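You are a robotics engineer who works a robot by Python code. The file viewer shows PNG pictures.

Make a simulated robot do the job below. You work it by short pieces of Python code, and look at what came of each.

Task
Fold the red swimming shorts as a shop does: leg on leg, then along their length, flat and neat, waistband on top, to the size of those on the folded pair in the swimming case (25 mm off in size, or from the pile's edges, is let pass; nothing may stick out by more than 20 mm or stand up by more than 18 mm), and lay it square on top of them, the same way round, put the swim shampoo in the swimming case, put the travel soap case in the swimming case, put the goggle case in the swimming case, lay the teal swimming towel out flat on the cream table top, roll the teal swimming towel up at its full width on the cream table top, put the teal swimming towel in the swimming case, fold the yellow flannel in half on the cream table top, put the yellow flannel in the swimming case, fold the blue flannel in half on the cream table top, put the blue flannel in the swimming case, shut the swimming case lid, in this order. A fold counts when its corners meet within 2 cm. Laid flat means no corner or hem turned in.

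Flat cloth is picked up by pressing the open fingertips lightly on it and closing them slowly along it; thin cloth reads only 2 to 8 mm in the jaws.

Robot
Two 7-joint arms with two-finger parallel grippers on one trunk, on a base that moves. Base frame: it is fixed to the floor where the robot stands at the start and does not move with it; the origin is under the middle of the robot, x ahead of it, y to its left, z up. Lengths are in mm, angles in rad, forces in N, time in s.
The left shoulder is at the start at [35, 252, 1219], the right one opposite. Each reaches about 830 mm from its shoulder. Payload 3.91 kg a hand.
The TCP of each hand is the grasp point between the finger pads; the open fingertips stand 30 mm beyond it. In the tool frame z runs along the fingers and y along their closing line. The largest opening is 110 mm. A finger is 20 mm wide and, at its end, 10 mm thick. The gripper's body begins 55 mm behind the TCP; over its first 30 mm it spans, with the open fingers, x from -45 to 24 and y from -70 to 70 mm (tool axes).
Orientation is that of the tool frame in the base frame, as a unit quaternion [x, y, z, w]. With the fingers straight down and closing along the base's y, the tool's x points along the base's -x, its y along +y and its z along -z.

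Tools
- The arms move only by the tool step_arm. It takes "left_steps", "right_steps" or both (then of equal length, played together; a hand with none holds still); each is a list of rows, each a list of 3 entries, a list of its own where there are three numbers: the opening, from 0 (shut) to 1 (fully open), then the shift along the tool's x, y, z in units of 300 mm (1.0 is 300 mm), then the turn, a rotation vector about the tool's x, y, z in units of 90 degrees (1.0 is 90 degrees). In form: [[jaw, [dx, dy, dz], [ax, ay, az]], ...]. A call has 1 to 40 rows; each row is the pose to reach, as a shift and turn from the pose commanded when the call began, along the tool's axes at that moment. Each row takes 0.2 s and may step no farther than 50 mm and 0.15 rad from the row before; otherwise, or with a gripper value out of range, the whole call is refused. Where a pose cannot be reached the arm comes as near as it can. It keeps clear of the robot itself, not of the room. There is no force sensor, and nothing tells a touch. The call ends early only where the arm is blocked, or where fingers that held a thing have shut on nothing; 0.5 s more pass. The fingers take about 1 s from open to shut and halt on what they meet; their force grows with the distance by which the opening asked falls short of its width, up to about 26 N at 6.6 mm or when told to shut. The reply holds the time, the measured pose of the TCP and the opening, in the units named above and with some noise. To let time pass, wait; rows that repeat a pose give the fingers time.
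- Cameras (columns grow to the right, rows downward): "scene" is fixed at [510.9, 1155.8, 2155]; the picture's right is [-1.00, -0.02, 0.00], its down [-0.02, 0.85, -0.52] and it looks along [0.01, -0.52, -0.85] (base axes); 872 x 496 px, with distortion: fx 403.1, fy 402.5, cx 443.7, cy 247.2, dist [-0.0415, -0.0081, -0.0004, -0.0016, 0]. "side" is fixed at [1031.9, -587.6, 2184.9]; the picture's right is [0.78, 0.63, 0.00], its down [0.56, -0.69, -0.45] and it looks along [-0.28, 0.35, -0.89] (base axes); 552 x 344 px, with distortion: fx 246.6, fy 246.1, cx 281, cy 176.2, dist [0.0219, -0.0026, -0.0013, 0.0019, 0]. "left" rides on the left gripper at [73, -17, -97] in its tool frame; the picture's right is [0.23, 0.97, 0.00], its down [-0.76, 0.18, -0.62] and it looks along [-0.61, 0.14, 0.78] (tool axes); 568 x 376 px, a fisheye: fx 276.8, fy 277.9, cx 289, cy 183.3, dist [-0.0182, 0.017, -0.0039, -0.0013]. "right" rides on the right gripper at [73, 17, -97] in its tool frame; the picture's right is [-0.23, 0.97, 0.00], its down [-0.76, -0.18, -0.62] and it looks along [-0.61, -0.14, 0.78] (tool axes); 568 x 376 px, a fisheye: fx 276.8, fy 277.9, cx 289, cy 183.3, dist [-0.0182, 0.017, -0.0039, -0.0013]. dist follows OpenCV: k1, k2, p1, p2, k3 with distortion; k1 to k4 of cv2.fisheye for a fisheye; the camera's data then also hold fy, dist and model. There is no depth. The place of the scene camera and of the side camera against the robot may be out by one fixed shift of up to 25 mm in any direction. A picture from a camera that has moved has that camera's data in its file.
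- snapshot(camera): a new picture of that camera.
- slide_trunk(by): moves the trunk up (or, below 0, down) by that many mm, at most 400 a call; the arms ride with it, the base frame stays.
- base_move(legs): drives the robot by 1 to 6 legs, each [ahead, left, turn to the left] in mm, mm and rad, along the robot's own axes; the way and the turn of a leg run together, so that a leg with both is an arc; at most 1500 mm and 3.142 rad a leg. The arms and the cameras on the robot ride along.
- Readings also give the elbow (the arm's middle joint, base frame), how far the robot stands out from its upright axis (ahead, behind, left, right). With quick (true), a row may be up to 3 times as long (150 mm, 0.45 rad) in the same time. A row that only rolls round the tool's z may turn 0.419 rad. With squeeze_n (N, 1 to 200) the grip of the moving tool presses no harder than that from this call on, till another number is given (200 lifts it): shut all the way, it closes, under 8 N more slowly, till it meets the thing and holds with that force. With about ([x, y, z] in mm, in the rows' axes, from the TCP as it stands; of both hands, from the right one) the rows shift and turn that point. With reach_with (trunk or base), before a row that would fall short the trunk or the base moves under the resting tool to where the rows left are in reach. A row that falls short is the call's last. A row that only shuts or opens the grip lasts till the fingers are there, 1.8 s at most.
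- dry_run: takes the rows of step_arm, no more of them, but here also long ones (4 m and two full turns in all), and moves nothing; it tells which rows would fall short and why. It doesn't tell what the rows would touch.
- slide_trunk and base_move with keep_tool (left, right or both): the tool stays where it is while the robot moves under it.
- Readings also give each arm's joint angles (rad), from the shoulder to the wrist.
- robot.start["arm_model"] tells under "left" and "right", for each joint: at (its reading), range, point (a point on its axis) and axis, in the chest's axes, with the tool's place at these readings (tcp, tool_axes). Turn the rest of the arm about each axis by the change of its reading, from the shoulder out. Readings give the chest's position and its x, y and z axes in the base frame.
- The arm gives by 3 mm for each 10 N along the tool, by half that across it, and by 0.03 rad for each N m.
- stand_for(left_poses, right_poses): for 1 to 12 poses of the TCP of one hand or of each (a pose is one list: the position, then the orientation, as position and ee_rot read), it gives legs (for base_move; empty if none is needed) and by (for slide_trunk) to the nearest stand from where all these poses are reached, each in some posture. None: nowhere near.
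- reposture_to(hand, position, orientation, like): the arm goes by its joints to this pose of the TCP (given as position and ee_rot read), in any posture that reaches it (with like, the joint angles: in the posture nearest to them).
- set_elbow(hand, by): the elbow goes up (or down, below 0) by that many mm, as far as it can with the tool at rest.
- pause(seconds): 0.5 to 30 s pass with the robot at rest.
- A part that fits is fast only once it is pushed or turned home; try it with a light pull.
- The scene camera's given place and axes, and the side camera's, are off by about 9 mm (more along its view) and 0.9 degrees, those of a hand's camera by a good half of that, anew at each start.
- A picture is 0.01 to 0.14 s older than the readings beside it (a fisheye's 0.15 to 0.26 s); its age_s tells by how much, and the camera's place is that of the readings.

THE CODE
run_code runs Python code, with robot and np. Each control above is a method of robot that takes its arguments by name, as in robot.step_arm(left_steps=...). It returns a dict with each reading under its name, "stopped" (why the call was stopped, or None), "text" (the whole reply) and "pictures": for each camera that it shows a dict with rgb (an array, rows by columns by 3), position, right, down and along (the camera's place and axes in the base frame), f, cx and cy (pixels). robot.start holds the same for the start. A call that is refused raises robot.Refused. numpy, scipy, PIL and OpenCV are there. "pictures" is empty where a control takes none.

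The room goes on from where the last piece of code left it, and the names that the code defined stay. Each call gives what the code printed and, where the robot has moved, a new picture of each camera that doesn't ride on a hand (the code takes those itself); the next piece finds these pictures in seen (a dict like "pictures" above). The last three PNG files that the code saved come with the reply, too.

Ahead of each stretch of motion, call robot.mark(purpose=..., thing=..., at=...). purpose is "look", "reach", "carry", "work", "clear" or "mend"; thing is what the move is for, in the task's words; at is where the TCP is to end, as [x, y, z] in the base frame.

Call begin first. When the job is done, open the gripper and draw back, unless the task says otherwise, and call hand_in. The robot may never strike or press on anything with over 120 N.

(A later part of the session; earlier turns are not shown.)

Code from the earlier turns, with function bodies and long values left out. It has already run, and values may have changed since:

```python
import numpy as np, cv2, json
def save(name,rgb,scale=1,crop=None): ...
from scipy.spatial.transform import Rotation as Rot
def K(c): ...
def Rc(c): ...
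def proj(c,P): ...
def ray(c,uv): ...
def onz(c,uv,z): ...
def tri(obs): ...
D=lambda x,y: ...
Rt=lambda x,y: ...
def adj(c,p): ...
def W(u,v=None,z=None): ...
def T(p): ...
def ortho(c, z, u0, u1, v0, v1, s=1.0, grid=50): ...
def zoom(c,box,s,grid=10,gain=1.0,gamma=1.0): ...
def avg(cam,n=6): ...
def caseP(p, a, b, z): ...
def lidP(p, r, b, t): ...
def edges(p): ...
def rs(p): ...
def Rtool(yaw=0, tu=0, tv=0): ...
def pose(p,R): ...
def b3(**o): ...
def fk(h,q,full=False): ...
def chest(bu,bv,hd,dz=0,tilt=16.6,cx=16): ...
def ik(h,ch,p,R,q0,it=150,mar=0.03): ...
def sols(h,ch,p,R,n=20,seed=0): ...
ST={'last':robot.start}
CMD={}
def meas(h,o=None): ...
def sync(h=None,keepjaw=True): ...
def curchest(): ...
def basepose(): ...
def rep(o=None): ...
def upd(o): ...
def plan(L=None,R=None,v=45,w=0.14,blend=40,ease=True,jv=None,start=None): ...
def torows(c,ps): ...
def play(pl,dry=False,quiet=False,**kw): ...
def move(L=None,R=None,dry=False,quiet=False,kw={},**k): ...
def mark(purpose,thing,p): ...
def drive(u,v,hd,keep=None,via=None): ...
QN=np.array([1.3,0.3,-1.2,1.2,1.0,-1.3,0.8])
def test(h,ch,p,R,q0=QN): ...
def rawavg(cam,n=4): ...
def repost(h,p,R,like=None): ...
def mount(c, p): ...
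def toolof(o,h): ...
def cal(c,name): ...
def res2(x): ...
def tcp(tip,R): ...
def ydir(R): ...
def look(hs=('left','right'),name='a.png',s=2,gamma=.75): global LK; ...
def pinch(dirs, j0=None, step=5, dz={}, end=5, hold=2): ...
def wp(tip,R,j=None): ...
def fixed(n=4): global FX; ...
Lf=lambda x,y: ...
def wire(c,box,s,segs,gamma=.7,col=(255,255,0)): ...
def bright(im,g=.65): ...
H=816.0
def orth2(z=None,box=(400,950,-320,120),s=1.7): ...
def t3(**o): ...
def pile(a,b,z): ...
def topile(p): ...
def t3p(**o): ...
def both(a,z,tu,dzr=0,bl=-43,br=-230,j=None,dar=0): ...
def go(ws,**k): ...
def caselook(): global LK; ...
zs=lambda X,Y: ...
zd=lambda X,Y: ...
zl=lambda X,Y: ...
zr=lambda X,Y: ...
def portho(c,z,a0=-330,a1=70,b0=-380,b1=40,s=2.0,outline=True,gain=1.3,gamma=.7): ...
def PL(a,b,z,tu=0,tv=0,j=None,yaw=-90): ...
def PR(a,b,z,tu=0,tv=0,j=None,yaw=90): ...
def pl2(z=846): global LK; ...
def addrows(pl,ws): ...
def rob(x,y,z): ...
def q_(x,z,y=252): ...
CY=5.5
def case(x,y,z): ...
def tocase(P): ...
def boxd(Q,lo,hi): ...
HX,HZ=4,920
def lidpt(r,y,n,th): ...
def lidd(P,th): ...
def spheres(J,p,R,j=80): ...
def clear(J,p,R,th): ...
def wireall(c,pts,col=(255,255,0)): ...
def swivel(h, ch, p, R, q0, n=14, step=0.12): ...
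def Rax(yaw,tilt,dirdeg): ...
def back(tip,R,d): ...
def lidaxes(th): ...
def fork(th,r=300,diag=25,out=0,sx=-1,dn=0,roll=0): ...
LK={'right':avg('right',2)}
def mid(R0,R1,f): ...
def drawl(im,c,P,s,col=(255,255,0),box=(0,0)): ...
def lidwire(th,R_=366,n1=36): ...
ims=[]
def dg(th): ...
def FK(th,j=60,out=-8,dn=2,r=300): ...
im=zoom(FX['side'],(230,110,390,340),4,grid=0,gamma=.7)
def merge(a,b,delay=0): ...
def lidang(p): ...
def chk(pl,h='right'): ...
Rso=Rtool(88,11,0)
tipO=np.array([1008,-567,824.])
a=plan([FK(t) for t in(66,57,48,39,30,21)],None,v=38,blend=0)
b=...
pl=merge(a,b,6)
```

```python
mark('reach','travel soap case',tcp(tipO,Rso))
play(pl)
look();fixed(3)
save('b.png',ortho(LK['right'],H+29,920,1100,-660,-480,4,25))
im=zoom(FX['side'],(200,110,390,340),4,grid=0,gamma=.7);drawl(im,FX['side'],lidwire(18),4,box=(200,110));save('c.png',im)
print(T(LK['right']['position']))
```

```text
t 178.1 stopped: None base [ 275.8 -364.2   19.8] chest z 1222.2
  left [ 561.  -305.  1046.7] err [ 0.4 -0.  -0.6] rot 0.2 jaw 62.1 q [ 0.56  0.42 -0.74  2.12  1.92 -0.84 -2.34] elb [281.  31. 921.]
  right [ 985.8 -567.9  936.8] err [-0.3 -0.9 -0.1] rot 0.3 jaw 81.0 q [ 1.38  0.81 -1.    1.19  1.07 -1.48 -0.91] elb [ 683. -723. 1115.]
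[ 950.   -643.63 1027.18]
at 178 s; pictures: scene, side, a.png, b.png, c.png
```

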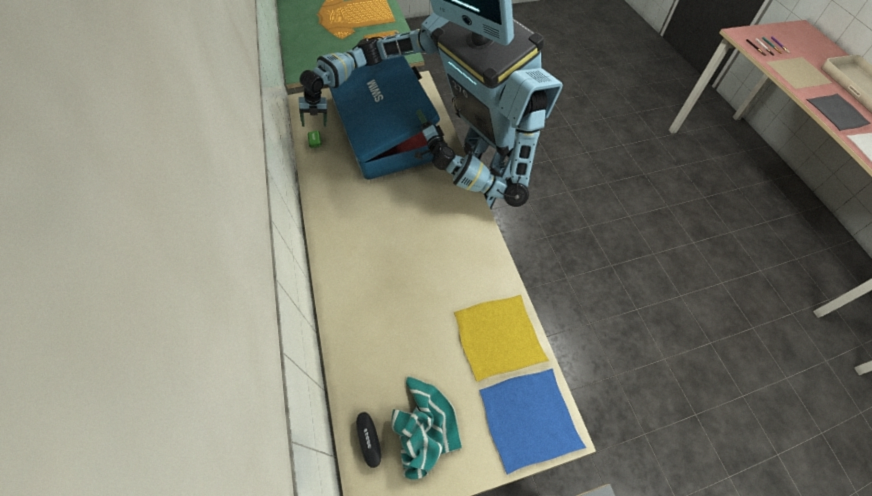

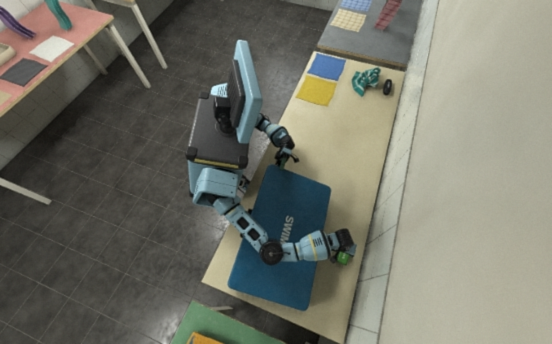

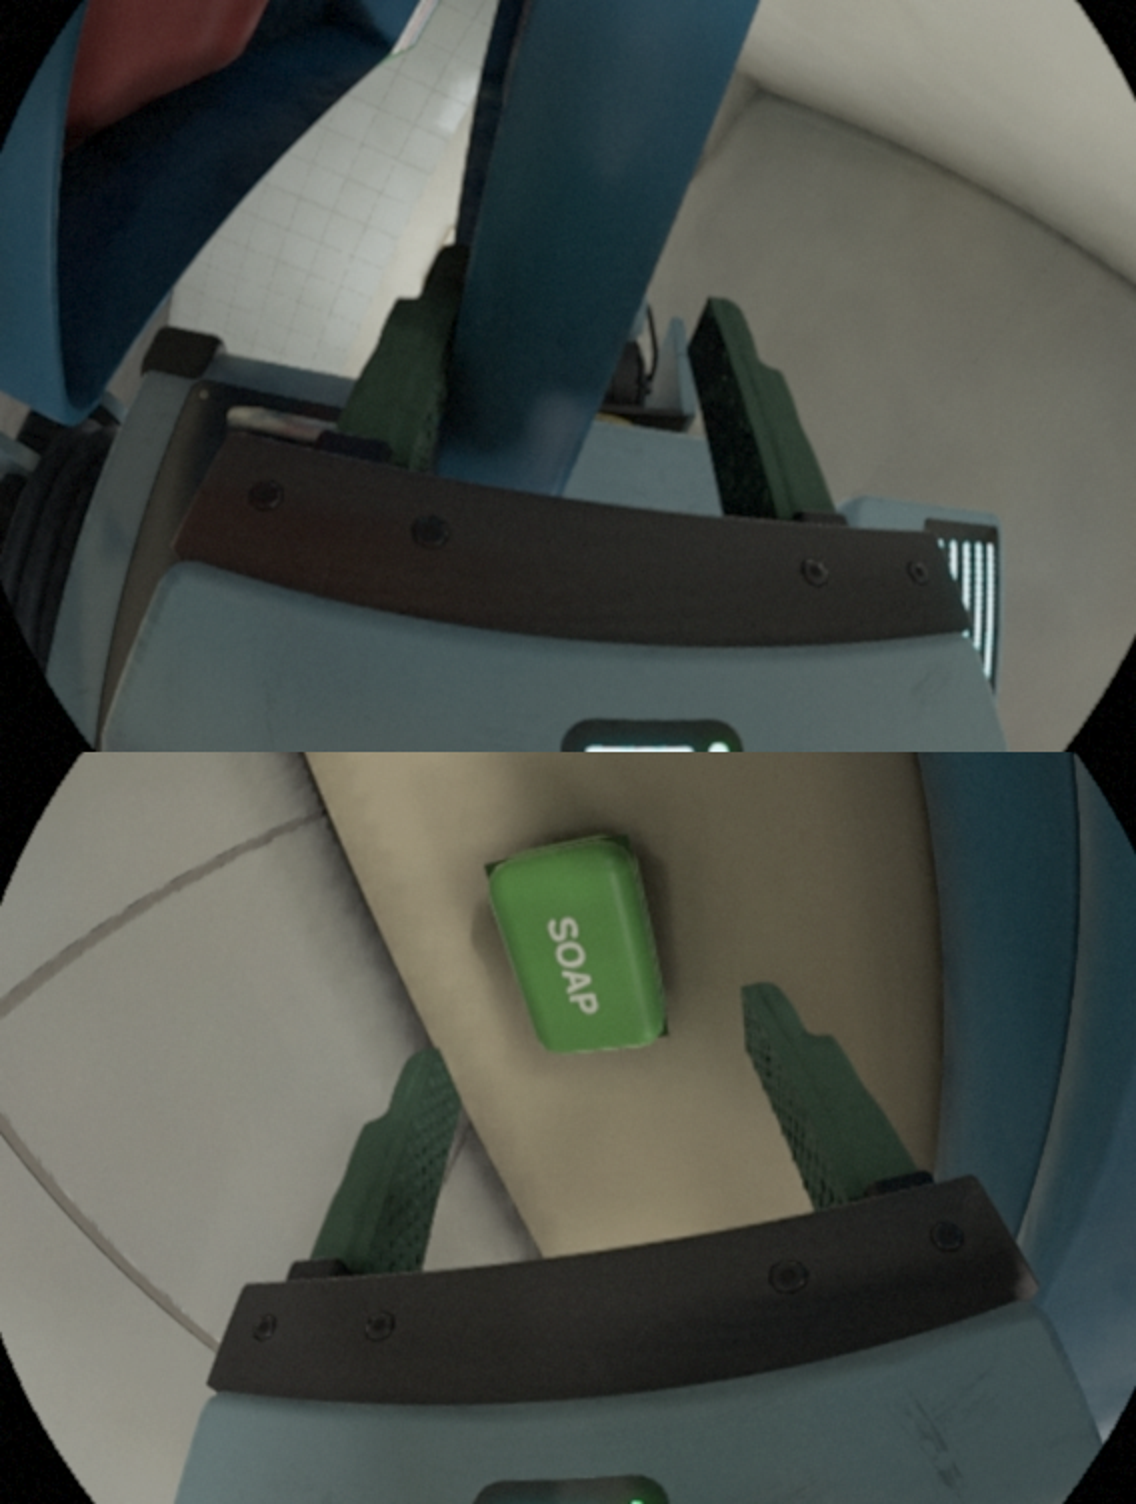

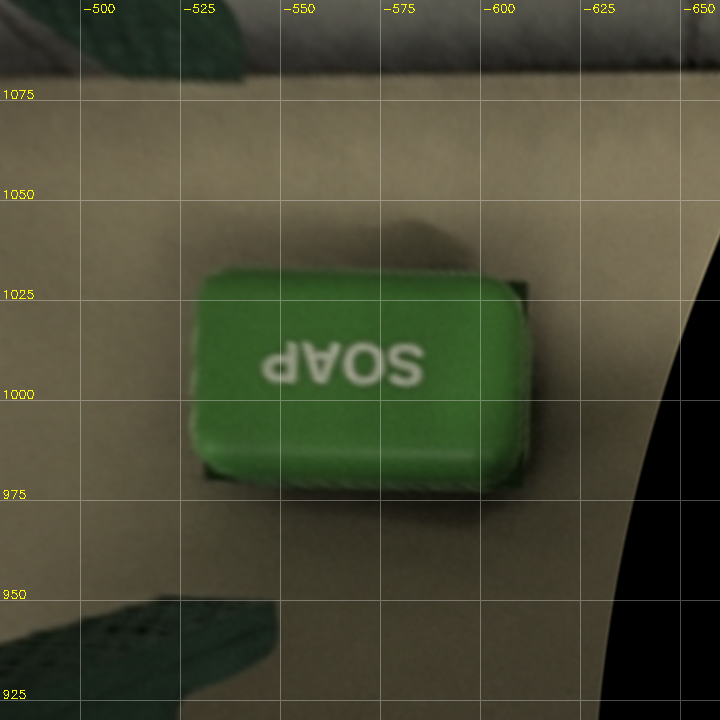

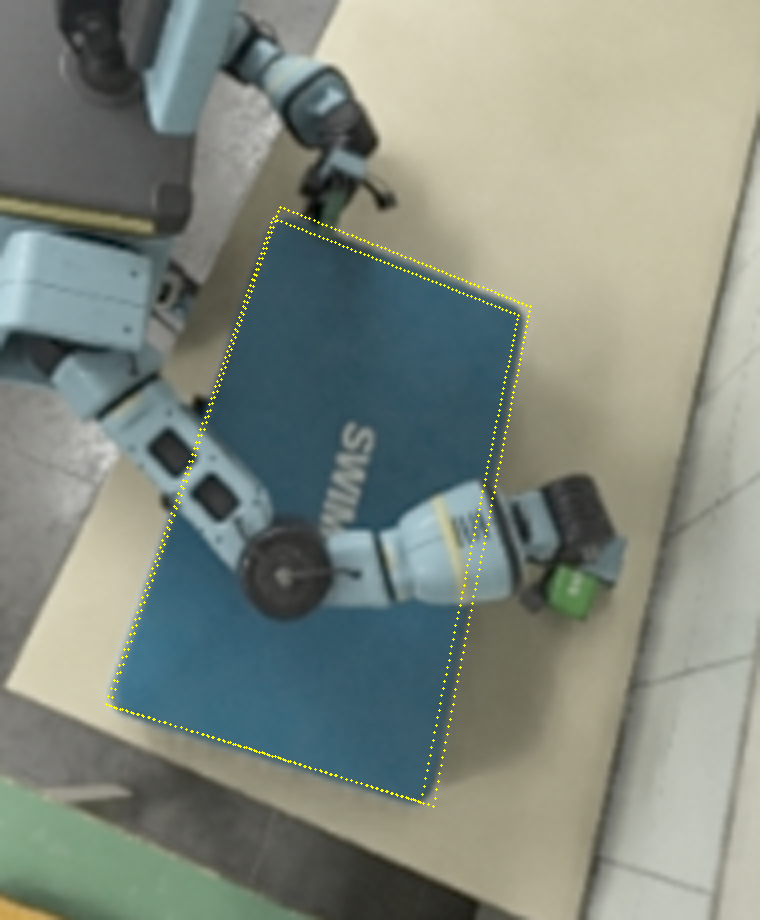

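```python
o=upd(robot.set_elbow(hand='right',by=70));rep()
Rso=Rtool(89,10,0);tipO=np.array([1008.5,-568,825.])
pl=plan(None,[wp(tipO,Rso,74)],v=28);chk(pl)
if 'every row' in play(pl,dry=True)['text']: play(pl)
p,R,j=CMD['right'];play({'right':[(p,R,0)]})
look(('right',))
```

```text
t 179.7 stopped: None base [ 275.8 -364.2   19.8] chest z 1221.2
  left [ 561.2 -304.9 1047. ] err [ 0.6  0.1 -0.3] rot 0.2 jaw 62.1 q [ 0.56  0.42 -0.74  2.12  1.92 -0.84 -2.34] elb [282.  30. 920.]
  right [ 986.5 -568.   937.1] err [ 0.4 -1.   0.2] rot 0.5 jaw 81.0 q [ 1.76  0.87 -1.69  1.2   1.45 -1.22 -0.82] elb [ 696. -731. 1187.]
0 th 18 e 0 elb [ 697. -727. 1181.] lid 37 | 1 th 18 e 0 elb [ 700. -718. 1169.] lid 36 | 2 th 18 e 0 elb [ 702. -708. 1158.] lid 38 | 3 th 18 e 0 elb [ 703. -696. 1145.] lid 38 | 4 th 18 e 0 elb [ 704. -690. 1139.] lid 41 | 
DRY 5 rows: every row is in reach
t 181.2 stopped: None base [ 275.8 -364.1   19.8] chest z 1222.7
  left [ 560.8 -305.  1046.2] err [ 0.2 -0.  -1.1] rot 0.3 jaw 62.1 q [ 0.56  0.42 -0.74  2.12  1.92 -0.84 -2.35] elb [280.  30. 921.]
  right [1003.3 -569.5  853.9] err [ 0.  -1.5 -0.6] rot 0.4 jaw 74.9 q [ 1.61  0.72 -1.7   0.9   1.51 -1.07 -0.98] elb [ 705. -688. 1146.]
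t 182.1 stopped: None base [ 275.8 -364.1   19.8] chest z 1222.5
  left [ 560.9 -305.  1046.8] err [ 0.3 -0.1 -0.5] rot 0.2 jaw 62.0 q [ 0.56  0.42 -0.74  2.12  1.92 -0.84 -2.35] elb [280.  30. 921.]
  right [1003.3 -569.2  853.9] err [-0.  -1.2 -0.6] rot 0.4 jaw 58.8 q [ 1.61  0.72 -1.7   0.9   1.51 -1.07 -0.98] elb [ 705. -688. 1146.]
at 182 s; pictures: scene, side, a.png
```

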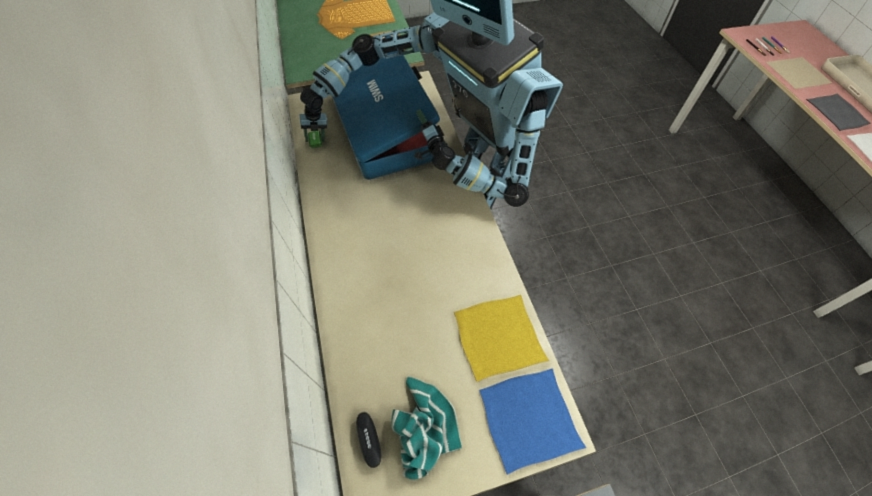

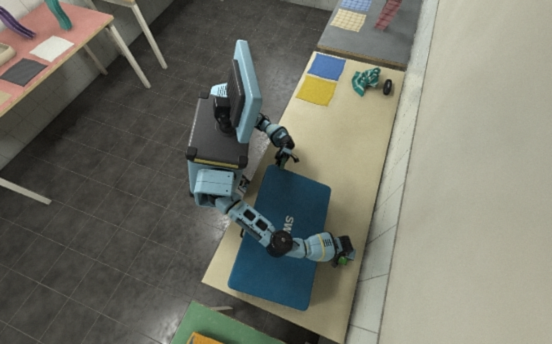

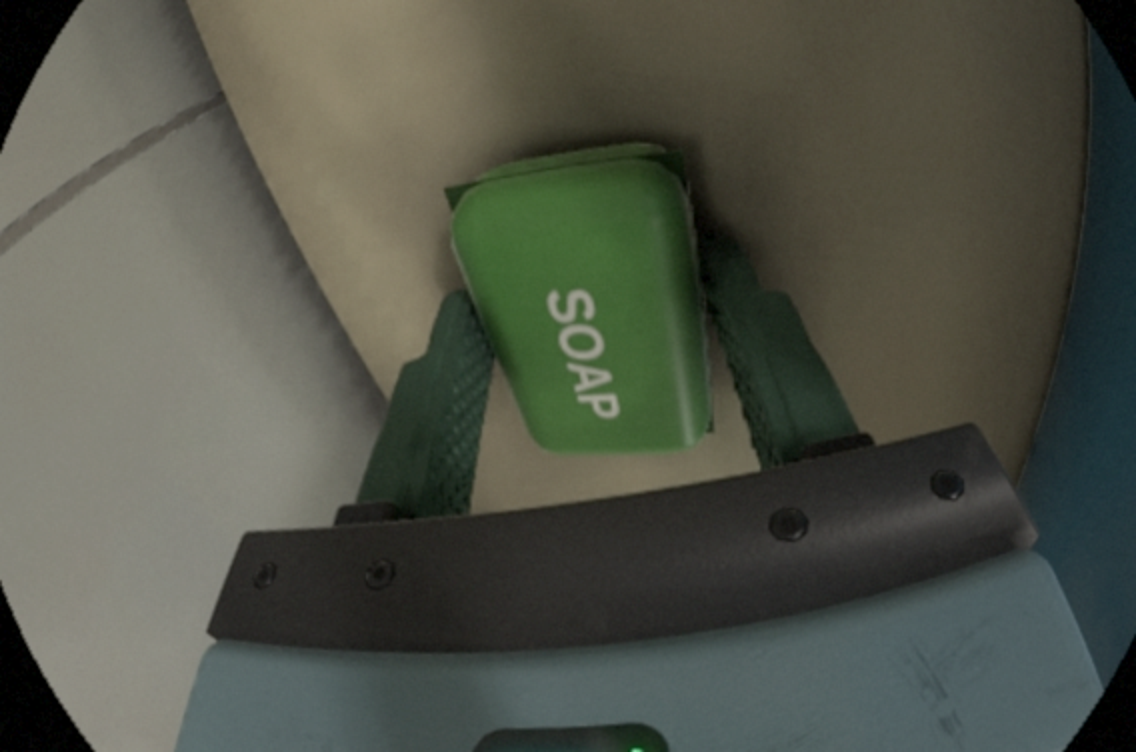

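```python
tipP2=case(-200,-557,834);Rp2=Rtool(90+CY,10,-3)
mark('carry','travel soap case',tcp(tipP2,Rp2))
move(None,[wp(back(tipO,Rso,60),Rso,0)],v=30)
assert ST['last']['right_opening']>48
b=plan(None,[wp([955,-578,1010],Rtool(89,16,0),0),wp([830,-660,1185],Rtool(90,30,5),0),wp([688,-765,1330],Rtool(90,48,8),0)],v=48,blend=70)
a=plan([FK(t,54,dn=3) for t in(30,39,48,57,66,75,84,92,97,102.8)],None,v=[38]*7+[30,20,14],blend=0)
pl=merge(b,a,len(b['right'])-4);chk(pl)
if 'every row' in play(pl,dry=True)['text']: play(pl)
look()
```

```text
t 183.2 stopped: None base [ 275.8 -364.1   19.8] chest z 1222.5
  left [ 560.9 -305.  1046.8] err [ 0.3 -0.1 -0.5] rot 0.2 jaw 62.1 q [ 0.56  0.42 -0.74  2.12  1.92 -0.84 -2.34] elb [280.  30. 921.]
  right [ 993.1 -569.   913.3] err [ 0.2 -1.  -0.3] rot 0.3 jaw 58.8 q [ 1.71  0.82 -1.68  1.09  1.47 -1.18 -0.9 ] elb [ 699. -718. 1175.]
0 th 18 e 0 elb [ 694. -734. 1186.] lid 40 | 1 th 18 e 0 elb [ 682. -759. 1204.] lid 64 | 2 th 18 e 0 elb [ 668. -782. 1218.] lid 63 | 3 th 18 e 0 elb [ 649. -806. 1228.] lid 69 | 4 th 18 e 0 elb [ 625. -831. 1234.] lid 87 | 5 th 18 e 0 elb [ 599. -852. 1237.] lid 105 | 6 th 18 e 0 elb [ 574. -870. 1238.] lid 107 | 7 th 18 e 0 elb [ 550. -884. 1236.] lid 108 | 8 th 18 e 0 elb [ 525. -897. 1231.] lid 108 | 9 th 18 e 0 elb [ 500. -906. 1225.] lid 107 | 10 th 22 e 0 elb [ 478. -913. 1217.] lid 93 | 11 th 29 e 0 elb [ 461. -917. 1210.] lid 90 | 12 th 36 e 0 elb [ 449. -919. 1206.] lid 101 | 13 th 43 e 0 elb [ 443. -920. 1206.] lid 111 | 14 th 50 e 0 elb [ 443. -920. 1206.] lid 73 | 15 th 57 e 0 elb [ 443. -920. 1206.] lid 50 | 16 th 64 e 0 elb [ 443. -920. 1206.] lid 50 | 17 th 71 e 0 elb [ 443. -920. 1206.] lid 60 | 18 th 78 e 0 elb [ 443. -920. 1206.] lid 93 | 19 th 84 e 0 elb [ 443. -920. 1206.] lid 129 |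 20 th 90 e 0 elb [ 443. -920. 1206.] lid 162 | 21 th 94 e 0 elb [ 443. -920. 1206.] lid 186 | 22 th 96 e 0 elb [ 443. -920. 1206.] lid 204 | 23 th 99 e 0 elb [ 443. -920. 1206.] lid 221 | 24 th 100 e 0 elb [ 443. -920. 1206.] lid 229 | 
DRY 25 rows: every row is in reach
t 188.4 stopped: None base [ 275.8 -364.2   19.8] chest z 1222.9
  left [ 921.5 -270.1 1207.1] err [-0.1 -0.6 -0. ] rot 0.3 jaw 54.4 q [ 1.58 -0.02 -0.83  0.89  1.94 -0.84 -0.81] elb [ 538.  -33. 1143.]
  right [ 665.3 -769.2 1349.6] err [-0.5 -0.5 -0.2] rot 0.3 jaw 58.8 q [ 2.45  1.8  -0.91  2.17  1.73 -1.93 -0.9 ] elb [ 454. -918. 1203.]
at 188 s; pictures: scene, side, a.png
```

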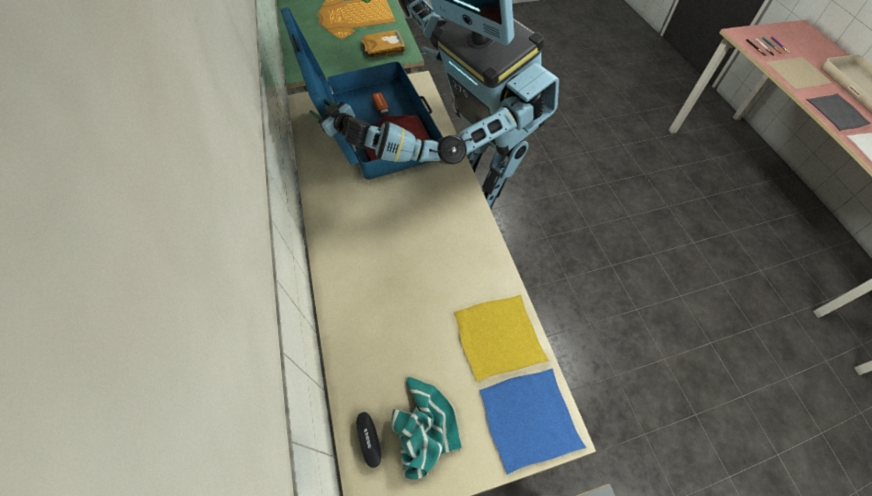

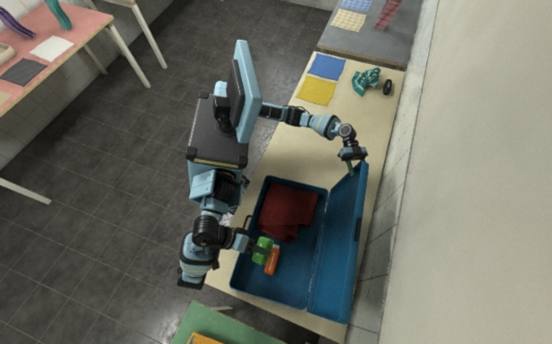

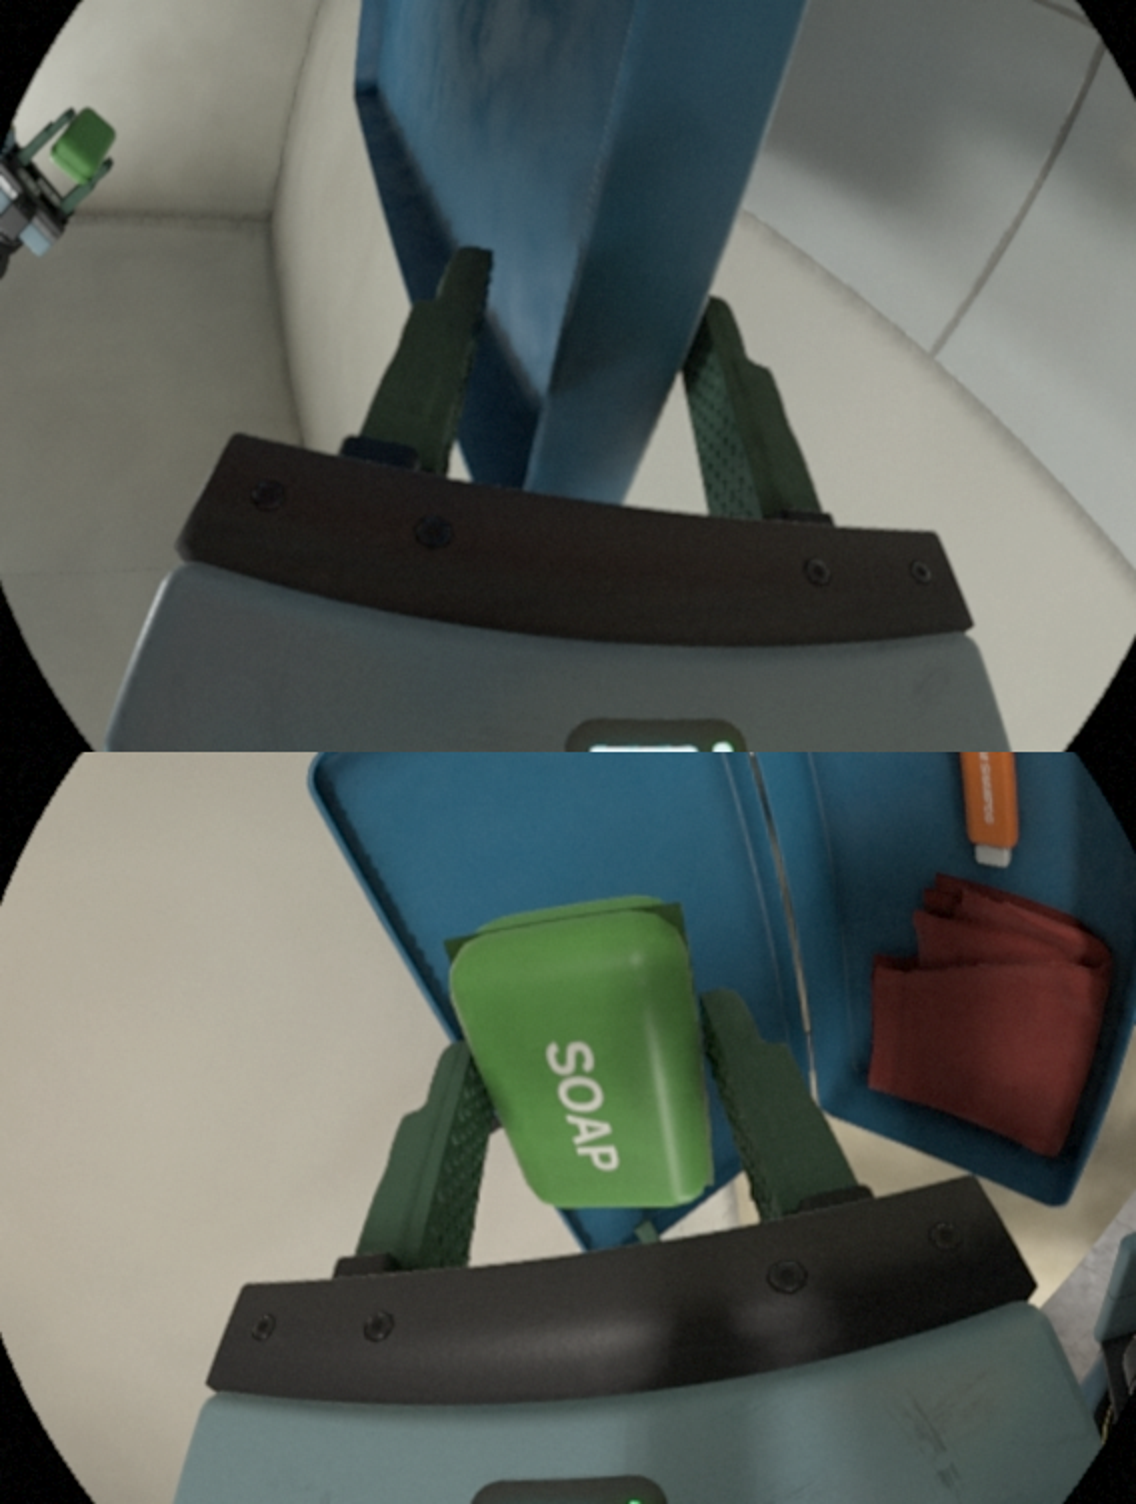

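```python
def relpose(tip,R,frm,to=None):
    # the pose that, held from stand `to` (default: now), becomes (tip,R) when the base is at stand `frm`
    to=basepose() if to is None else to
    d=np.radians(to[2]-frm[2]);Rz=Rot.from_euler('z',d).as_matrix()
    return Rz@(np.array(tip,float)-[frm[0],frm[1],0])+[to[0],to[1],0],Rz@R
G=(278,500,-20);Rg=Rtool(-90,9,-14);tipG=np.array([1009,729,826.])
print(test('left',chest(*G),tcp(tipG,Rg),Rg,QN))
tl,Rl=relpose([860,720,990],Rg,G)
a=plan([FK(102.8,76,out=0,dn=3),FK(102.8,78,out=80,dn=3),wp(tl,Rl,80)],None,v=[10,40,48],blend=30)
b=plan(None,[wp([705,-810,1080],Rtool(94,18,0),0),wp(tipP2+[0,0,105],Rp2,0)],v=48,blend=60)
pl=merge(a,b,1)
if 'every row' in play(pl,dry=True)['text']: play(pl)
look(('right',));fixed(3)
def cortho(c,z,x0=-390,x1=30,y0=-650,y1=-220,s=2.0,gain=1.3,gamma=.7,step=50):
    Xs=x1-(np.arange(int((x1-x0)*s))+.5)/s; Ys=y1-(np.arange(int((y1-y0)*s))+.5)/s
    A,B=np.meshgrid(Xs,Ys,indexing='ij');o=case(0,0,z);ea=case(1,0,z)-o;eb=case(0,1,z)-o
    uv=proj(c,W(o+A.ravel()[:,None]*ea+B.ravel()[:,None]*eb)).astype(np.float32).reshape(A.shape+(2,))
    im=cv2.remap(c['rgb'],uv[...,0],uv[...,1],cv2.INTER_CUBIC).astype(np.float32)/255
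    im=(np.clip(im*gain,0,1)**gamma*255).astype(np.uint8).copy();ov=im.copy()
    px=lambda a,b:(int((y1-b)*s),int((x1-a)*s))
    for a in range(-400,x1,step): cv2.line(ov,px(a,y1),px(a,y0),(255,255,255),1)
    for b in range(-650,y1,step): cv2.line(ov,px(x1,b),px(x0,b),(255,255,255),1)
    im=cv2.addWeighted(ov,.25,im,.75,0)
    for a in range(-400,x1,step): cv2.putText(im,str(a),(4,px(a,0)[1]-2),0,.4,(255,255,0),1)
    for b in range(-650,y1,step): cv2.putText(im,str(b),(px(0,b)[0]+2,12),0,.4,(255,255,0),1)
    return im
save('b.png',np.hstack([cortho(LK['right'],845),cortho(LK['right'],920)]))
print(tocase(T(LK['right']['position'])))
```

```text
left e=0 q=[ 1.34  0.81 -1.14  0.85  1.47 -1.15 -1.29] elb=[ 683.  856. 1106.] reach=608
DRY 15 rows: every row is in reach
t 192.5 stopped: None base [ 275.8 -364.1   19.8] chest z 1223.1
  left [ 574.8  178.7 1019.7] err [ 0.4 -1.   1. ] rot 0.2 jaw 80.8 q [ 1.38  1.31 -1.05  1.86  1.51 -1.36 -0.72] elb [ 215.  216. 1179.]
  right [ 676.5 -844.7  968.3] err [ 0.3 -1.3 -0.2] rot 0.1 jaw 58.8 q [ 1.91  2.13 -1.8   2.16  1.32 -1.28 -1.26] elb [ 351. -921. 1203.]
[[-236.69 -626.34 1064.41]]
at 193 s; pictures: scene, side, a.png, b.png
```

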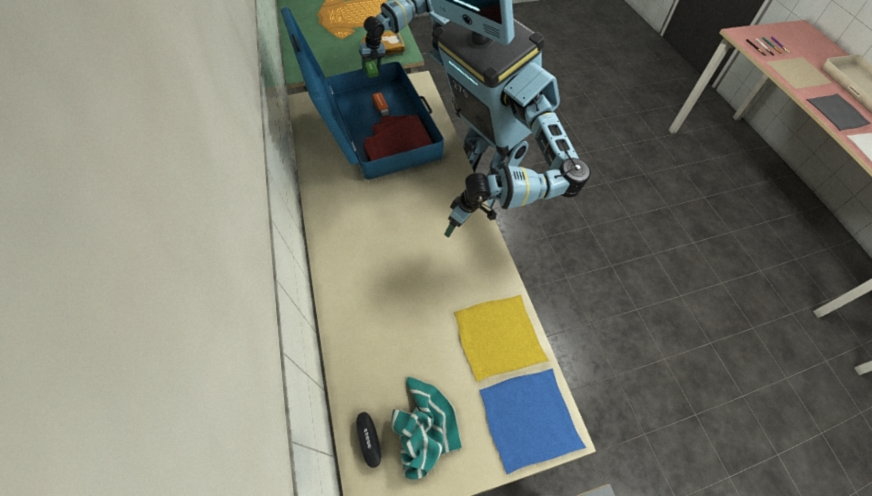

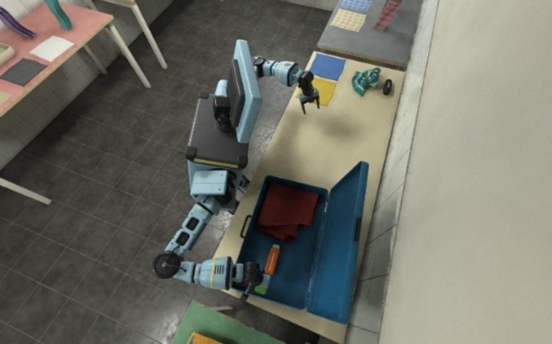

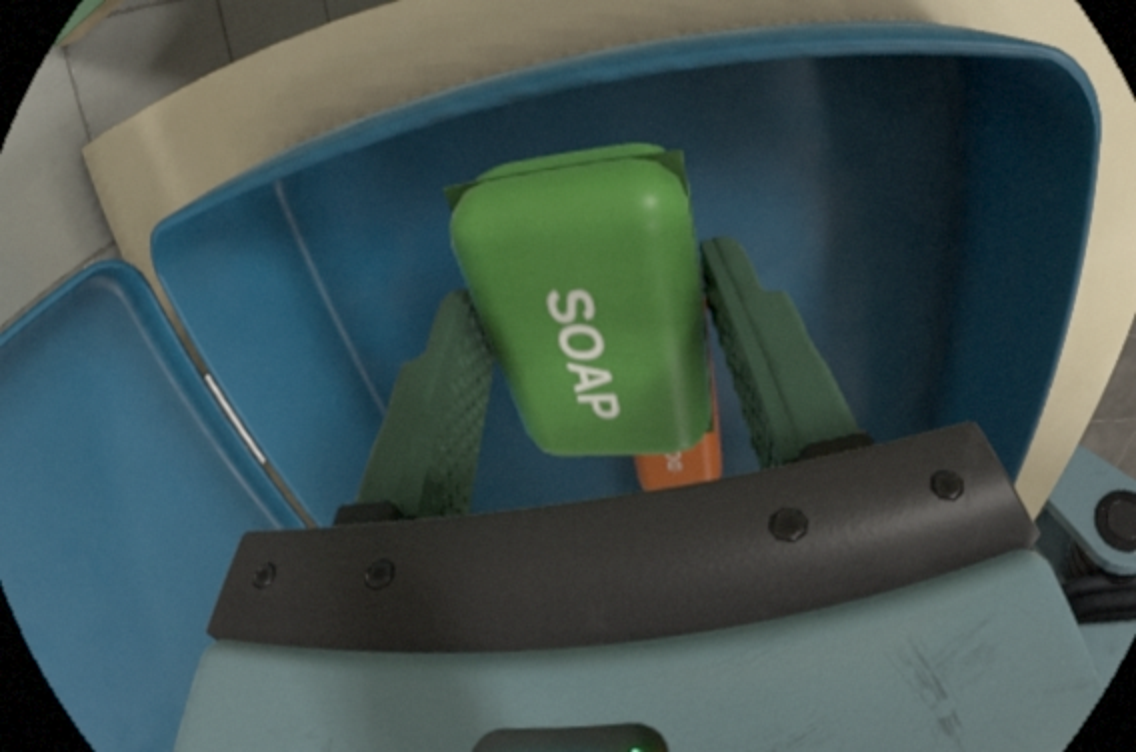

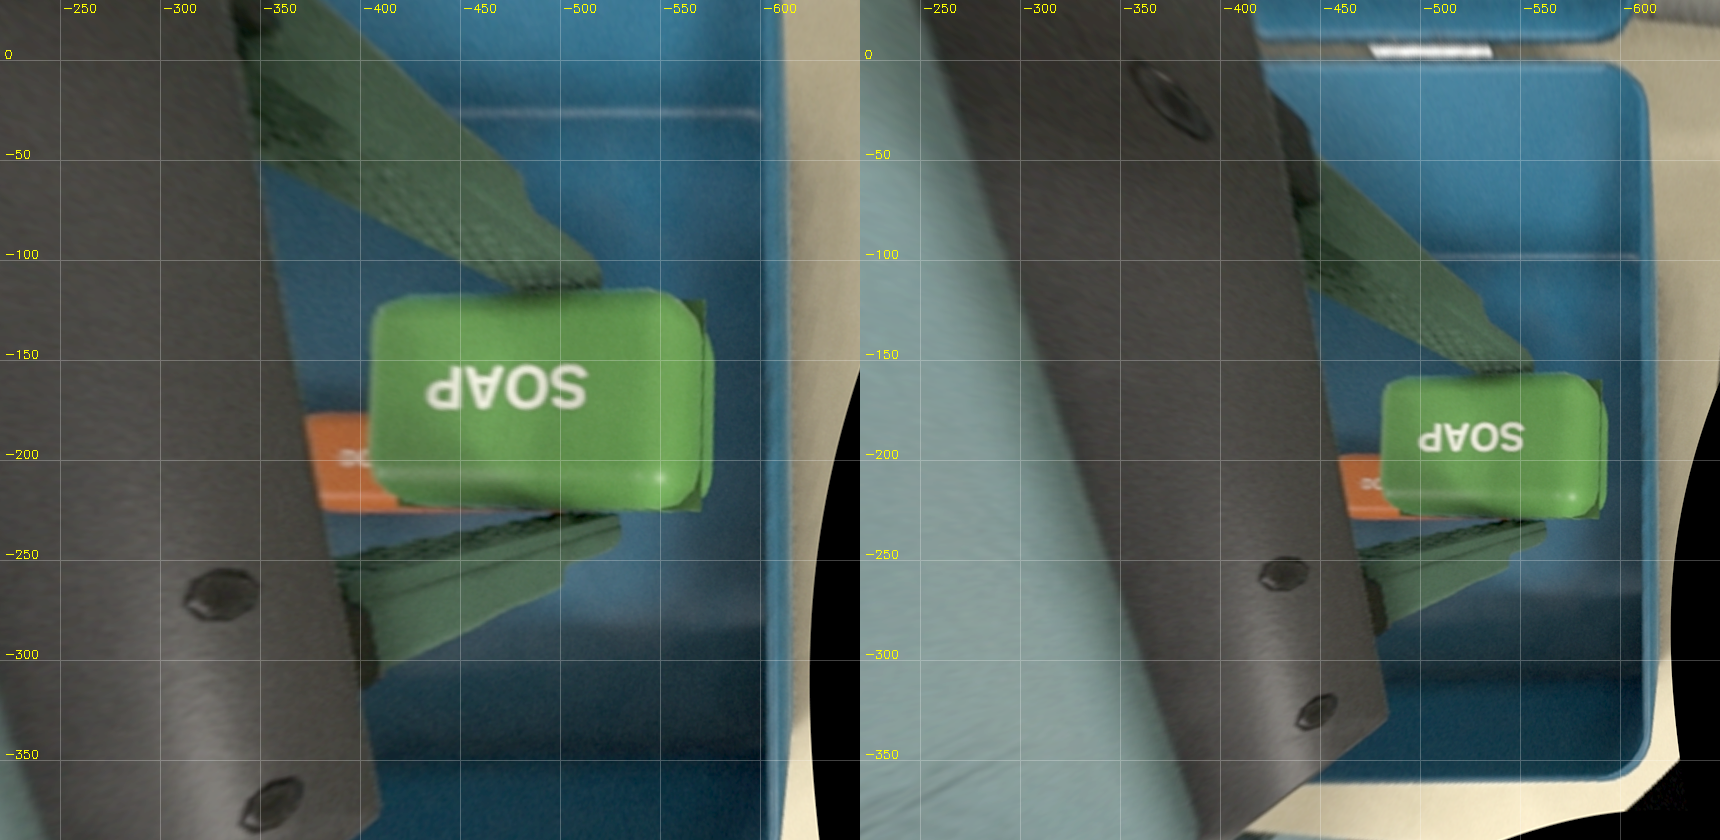

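```python
print(tocase(T(onz(FX['side'],(269.5,275.5),845))))
tipP2=case(-196,-556,833)
move(None,[wp(tipP2+[0,0,35],Rp2,0),wp(tipP2,Rp2,0)],v=[35,16],blend=10)
look(('right',))
```

```text
[[-192.75 -513.9   845.  ]]
t 194.2 stopped: None base [ 275.8 -364.1   19.8] chest z 1221.8
  left [ 574.6  178.9 1019.6] err [ 0.3 -0.8  0.9] rot 0.3 jaw 80.8 q [ 1.38  1.31 -1.04  1.86  1.52 -1.37 -0.72] elb [ 216.  216. 1178.]
  right [ 680.6 -842.7  863.4] err [ 0.5 -0.7  0.9] rot 0.3 jaw 58.6 q [ 1.91  2.01 -2.14  2.03  1.15 -0.97 -1.15] elb [ 390. -923. 1195.]
at 194 s; pictures: scene, side, a.png
```

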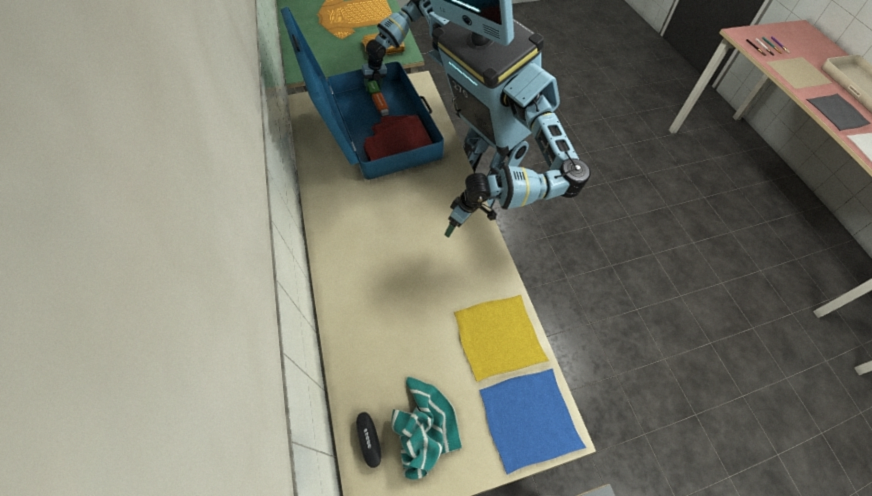

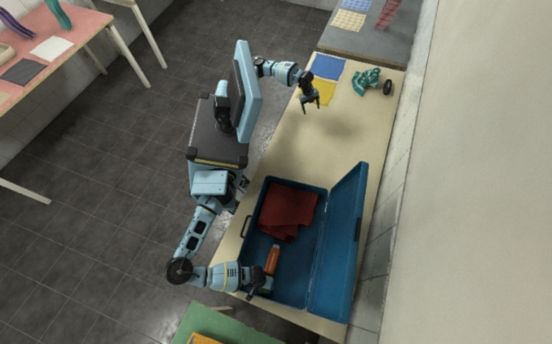

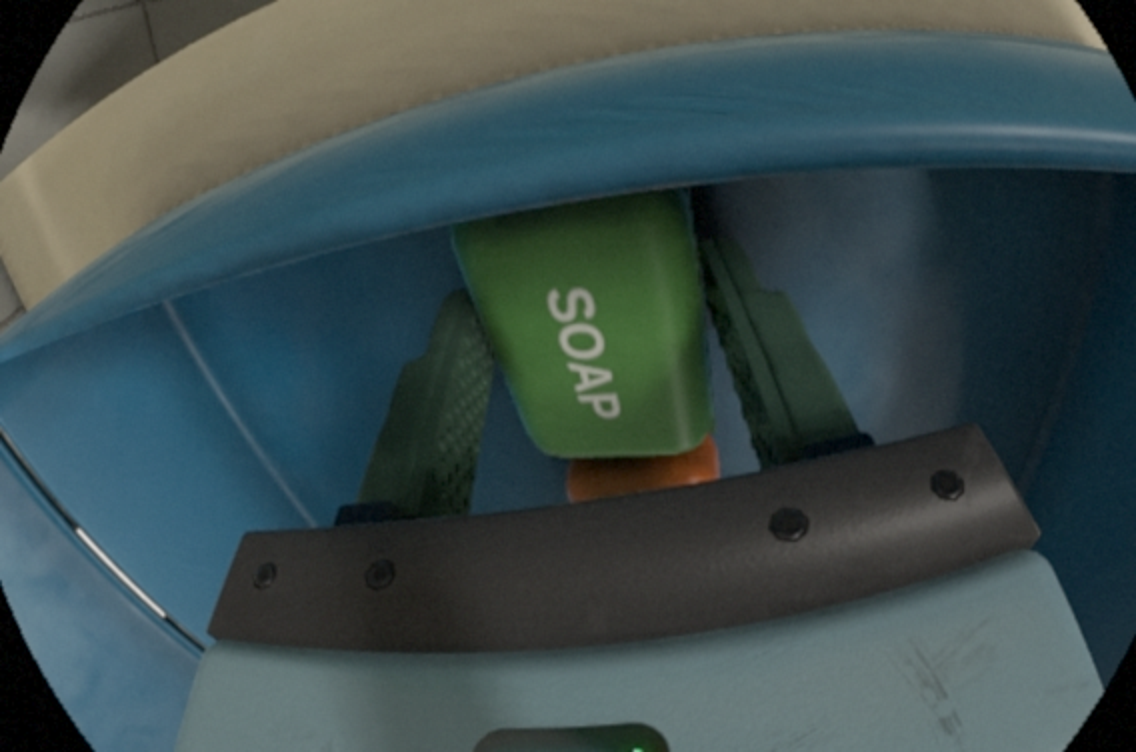

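```python
mark('clear','travel soap case',[700,-680,1030])
p,R,j=CMD['right']
play({'right':[(p+[0,0,1.5],R,65),(p+[0,0,3],R,76),(p+[-1,0,12],R,78)]},quiet=True)
pl=plan(None,[wp(back(tipP2,Rp2,110),Rp2,78),wp([700,-690,1005],Rtool(85,8,6),60)],v=45,blend=50)
if 'every row' in play(pl,dry=True)['text']: play(pl)
look(('right',),s=1.5)
mark('reach','goggle case',tcp(tipG,Rg))
drive(*G,via=[(285,60,0)])
fixed(6);save('b.png',np.hstack([cortho(FX['scene'],845),cortho(FX['side'],845)]))
```

```text
DRY 7 rows: every row is in reach
t 197.1 stopped: None base [ 275.8 -364.2   19.8] chest z 1222.5
  left [ 574.6  178.7 1019.5] err [ 0.2 -1.   0.8] rot 0.2 jaw 80.8 q [ 1.38  1.31 -1.04  1.86  1.51 -1.36 -0.72] elb [ 216.  216. 1179.]
  right [ 695.9 -693.3 1034.3] err [ 0.1 -0.2 -0.2] rot 0.3 jaw 59.2 q [ 1.99  1.87 -1.65  2.36  1.54 -1.45 -0.65] elb [ 440. -920. 1206.]
t 205.4 stopped: None base [281.5 508.1 -20.6] chest z 1222.4
  left [ 861.5  726.6 1019.7] err [0. 0. 0.] rot 0.0 jaw 80.8 q [ 1.38  1.31 -1.04  1.86  1.52 -1.36 -0.72] elb [ 612.  988. 1179.]
  right [ 390.2  -18.1 1034. ] err [0. 0. 0.] rot 0.0 jaw 59.2 q [ 1.99  1.87 -1.65  2.36  1.54 -1.45 -0.65] elb [  49.  -25. 1206.]
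at 205 s; pictures: scene, side, a.png, b.png
```

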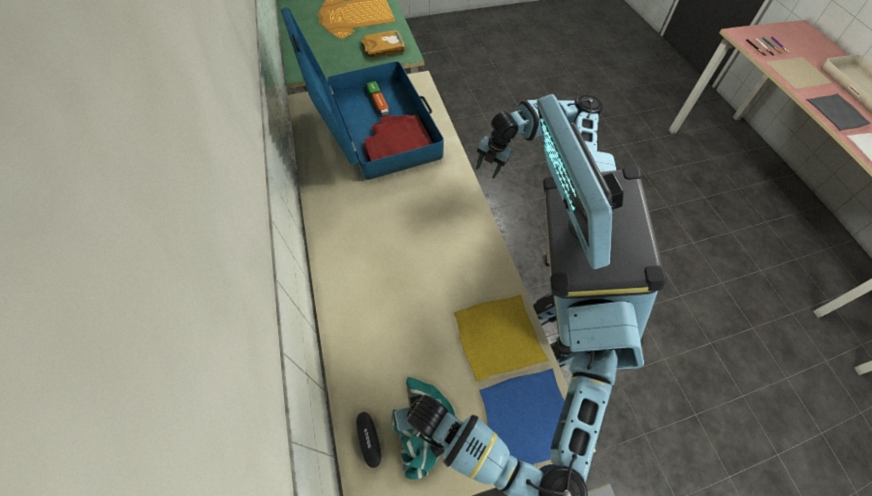

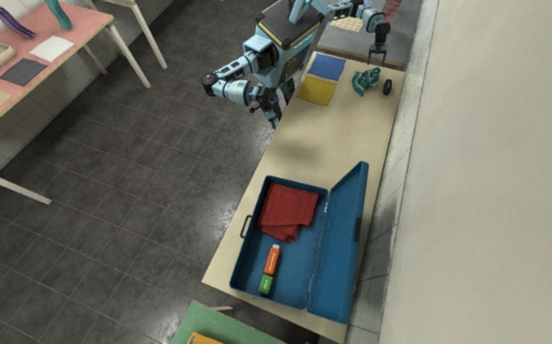

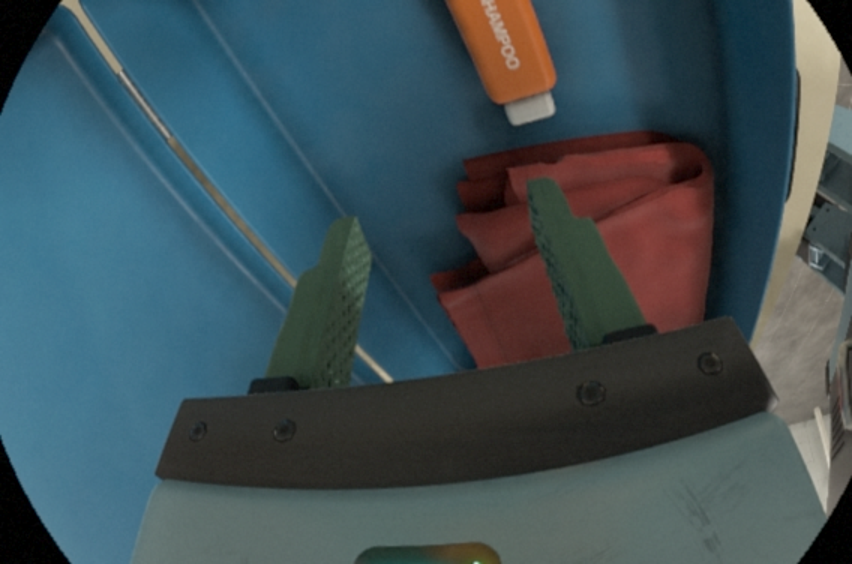

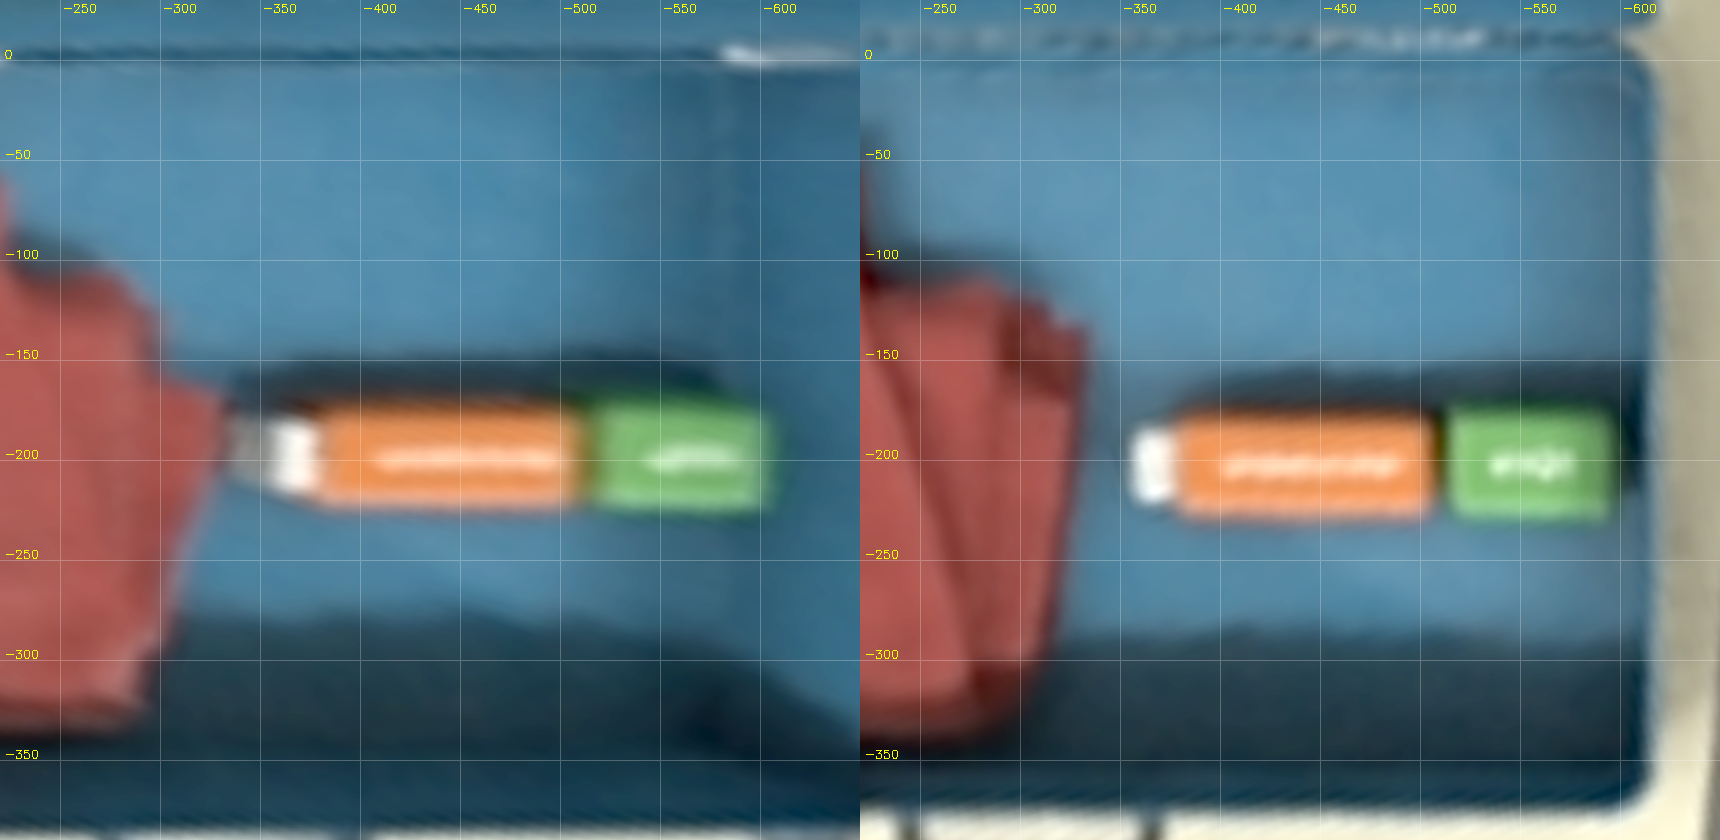

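```python
TW0=avg('left',6);save('a.png',zoom(TW0,(0,0,568,376),2.4,grid=50,gamma=.8));print(T(TW0['position']))
Rg=Rtool(-87,9,-14)
pl=plan([wp(back(tipG,Rg,95),Rg,86)],None,v=45)
if 'every row' in play(pl,dry=True)['text']: play(pl)
TW1=avg('left',6);save('b.png',zoom(TW1,(0,0,568,376),2.4,grid=50,gamma=.8));print(T(TW1['position']))
save('c.png',np.hstack([bright(ortho(TW1,H+22,900,1120,610,850,3,25)),bright(ortho(TW0,H+22,900,1120,610,850,3,25))]))
```

```text
[ 828.68  823.02 1090.53]
DRY 5 rows: every row is in reach
t 207.1 stopped: None base [281.6 508.4 -20.6] chest z 1222.3
  left [989.6 759.9 945.2] err [-0.1  0.8 -0.6] rot 0.1 jaw 86.8 q [ 1.39  1.   -1.05  1.16  1.46 -1.32 -1.09] elb [ 672.  914. 1137.]
  right [ 390.6  -17.3 1034.2] err [0.4 0.8 0.2] rot 0.0 jaw 59.2 q [ 1.99  1.87 -1.65  2.36  1.54 -1.45 -0.65] elb [  49.  -25. 1206.]
[ 952.17  854.46 1015.76]
at 207 s; pictures: scene, side, a.png, b.png, c.png
```

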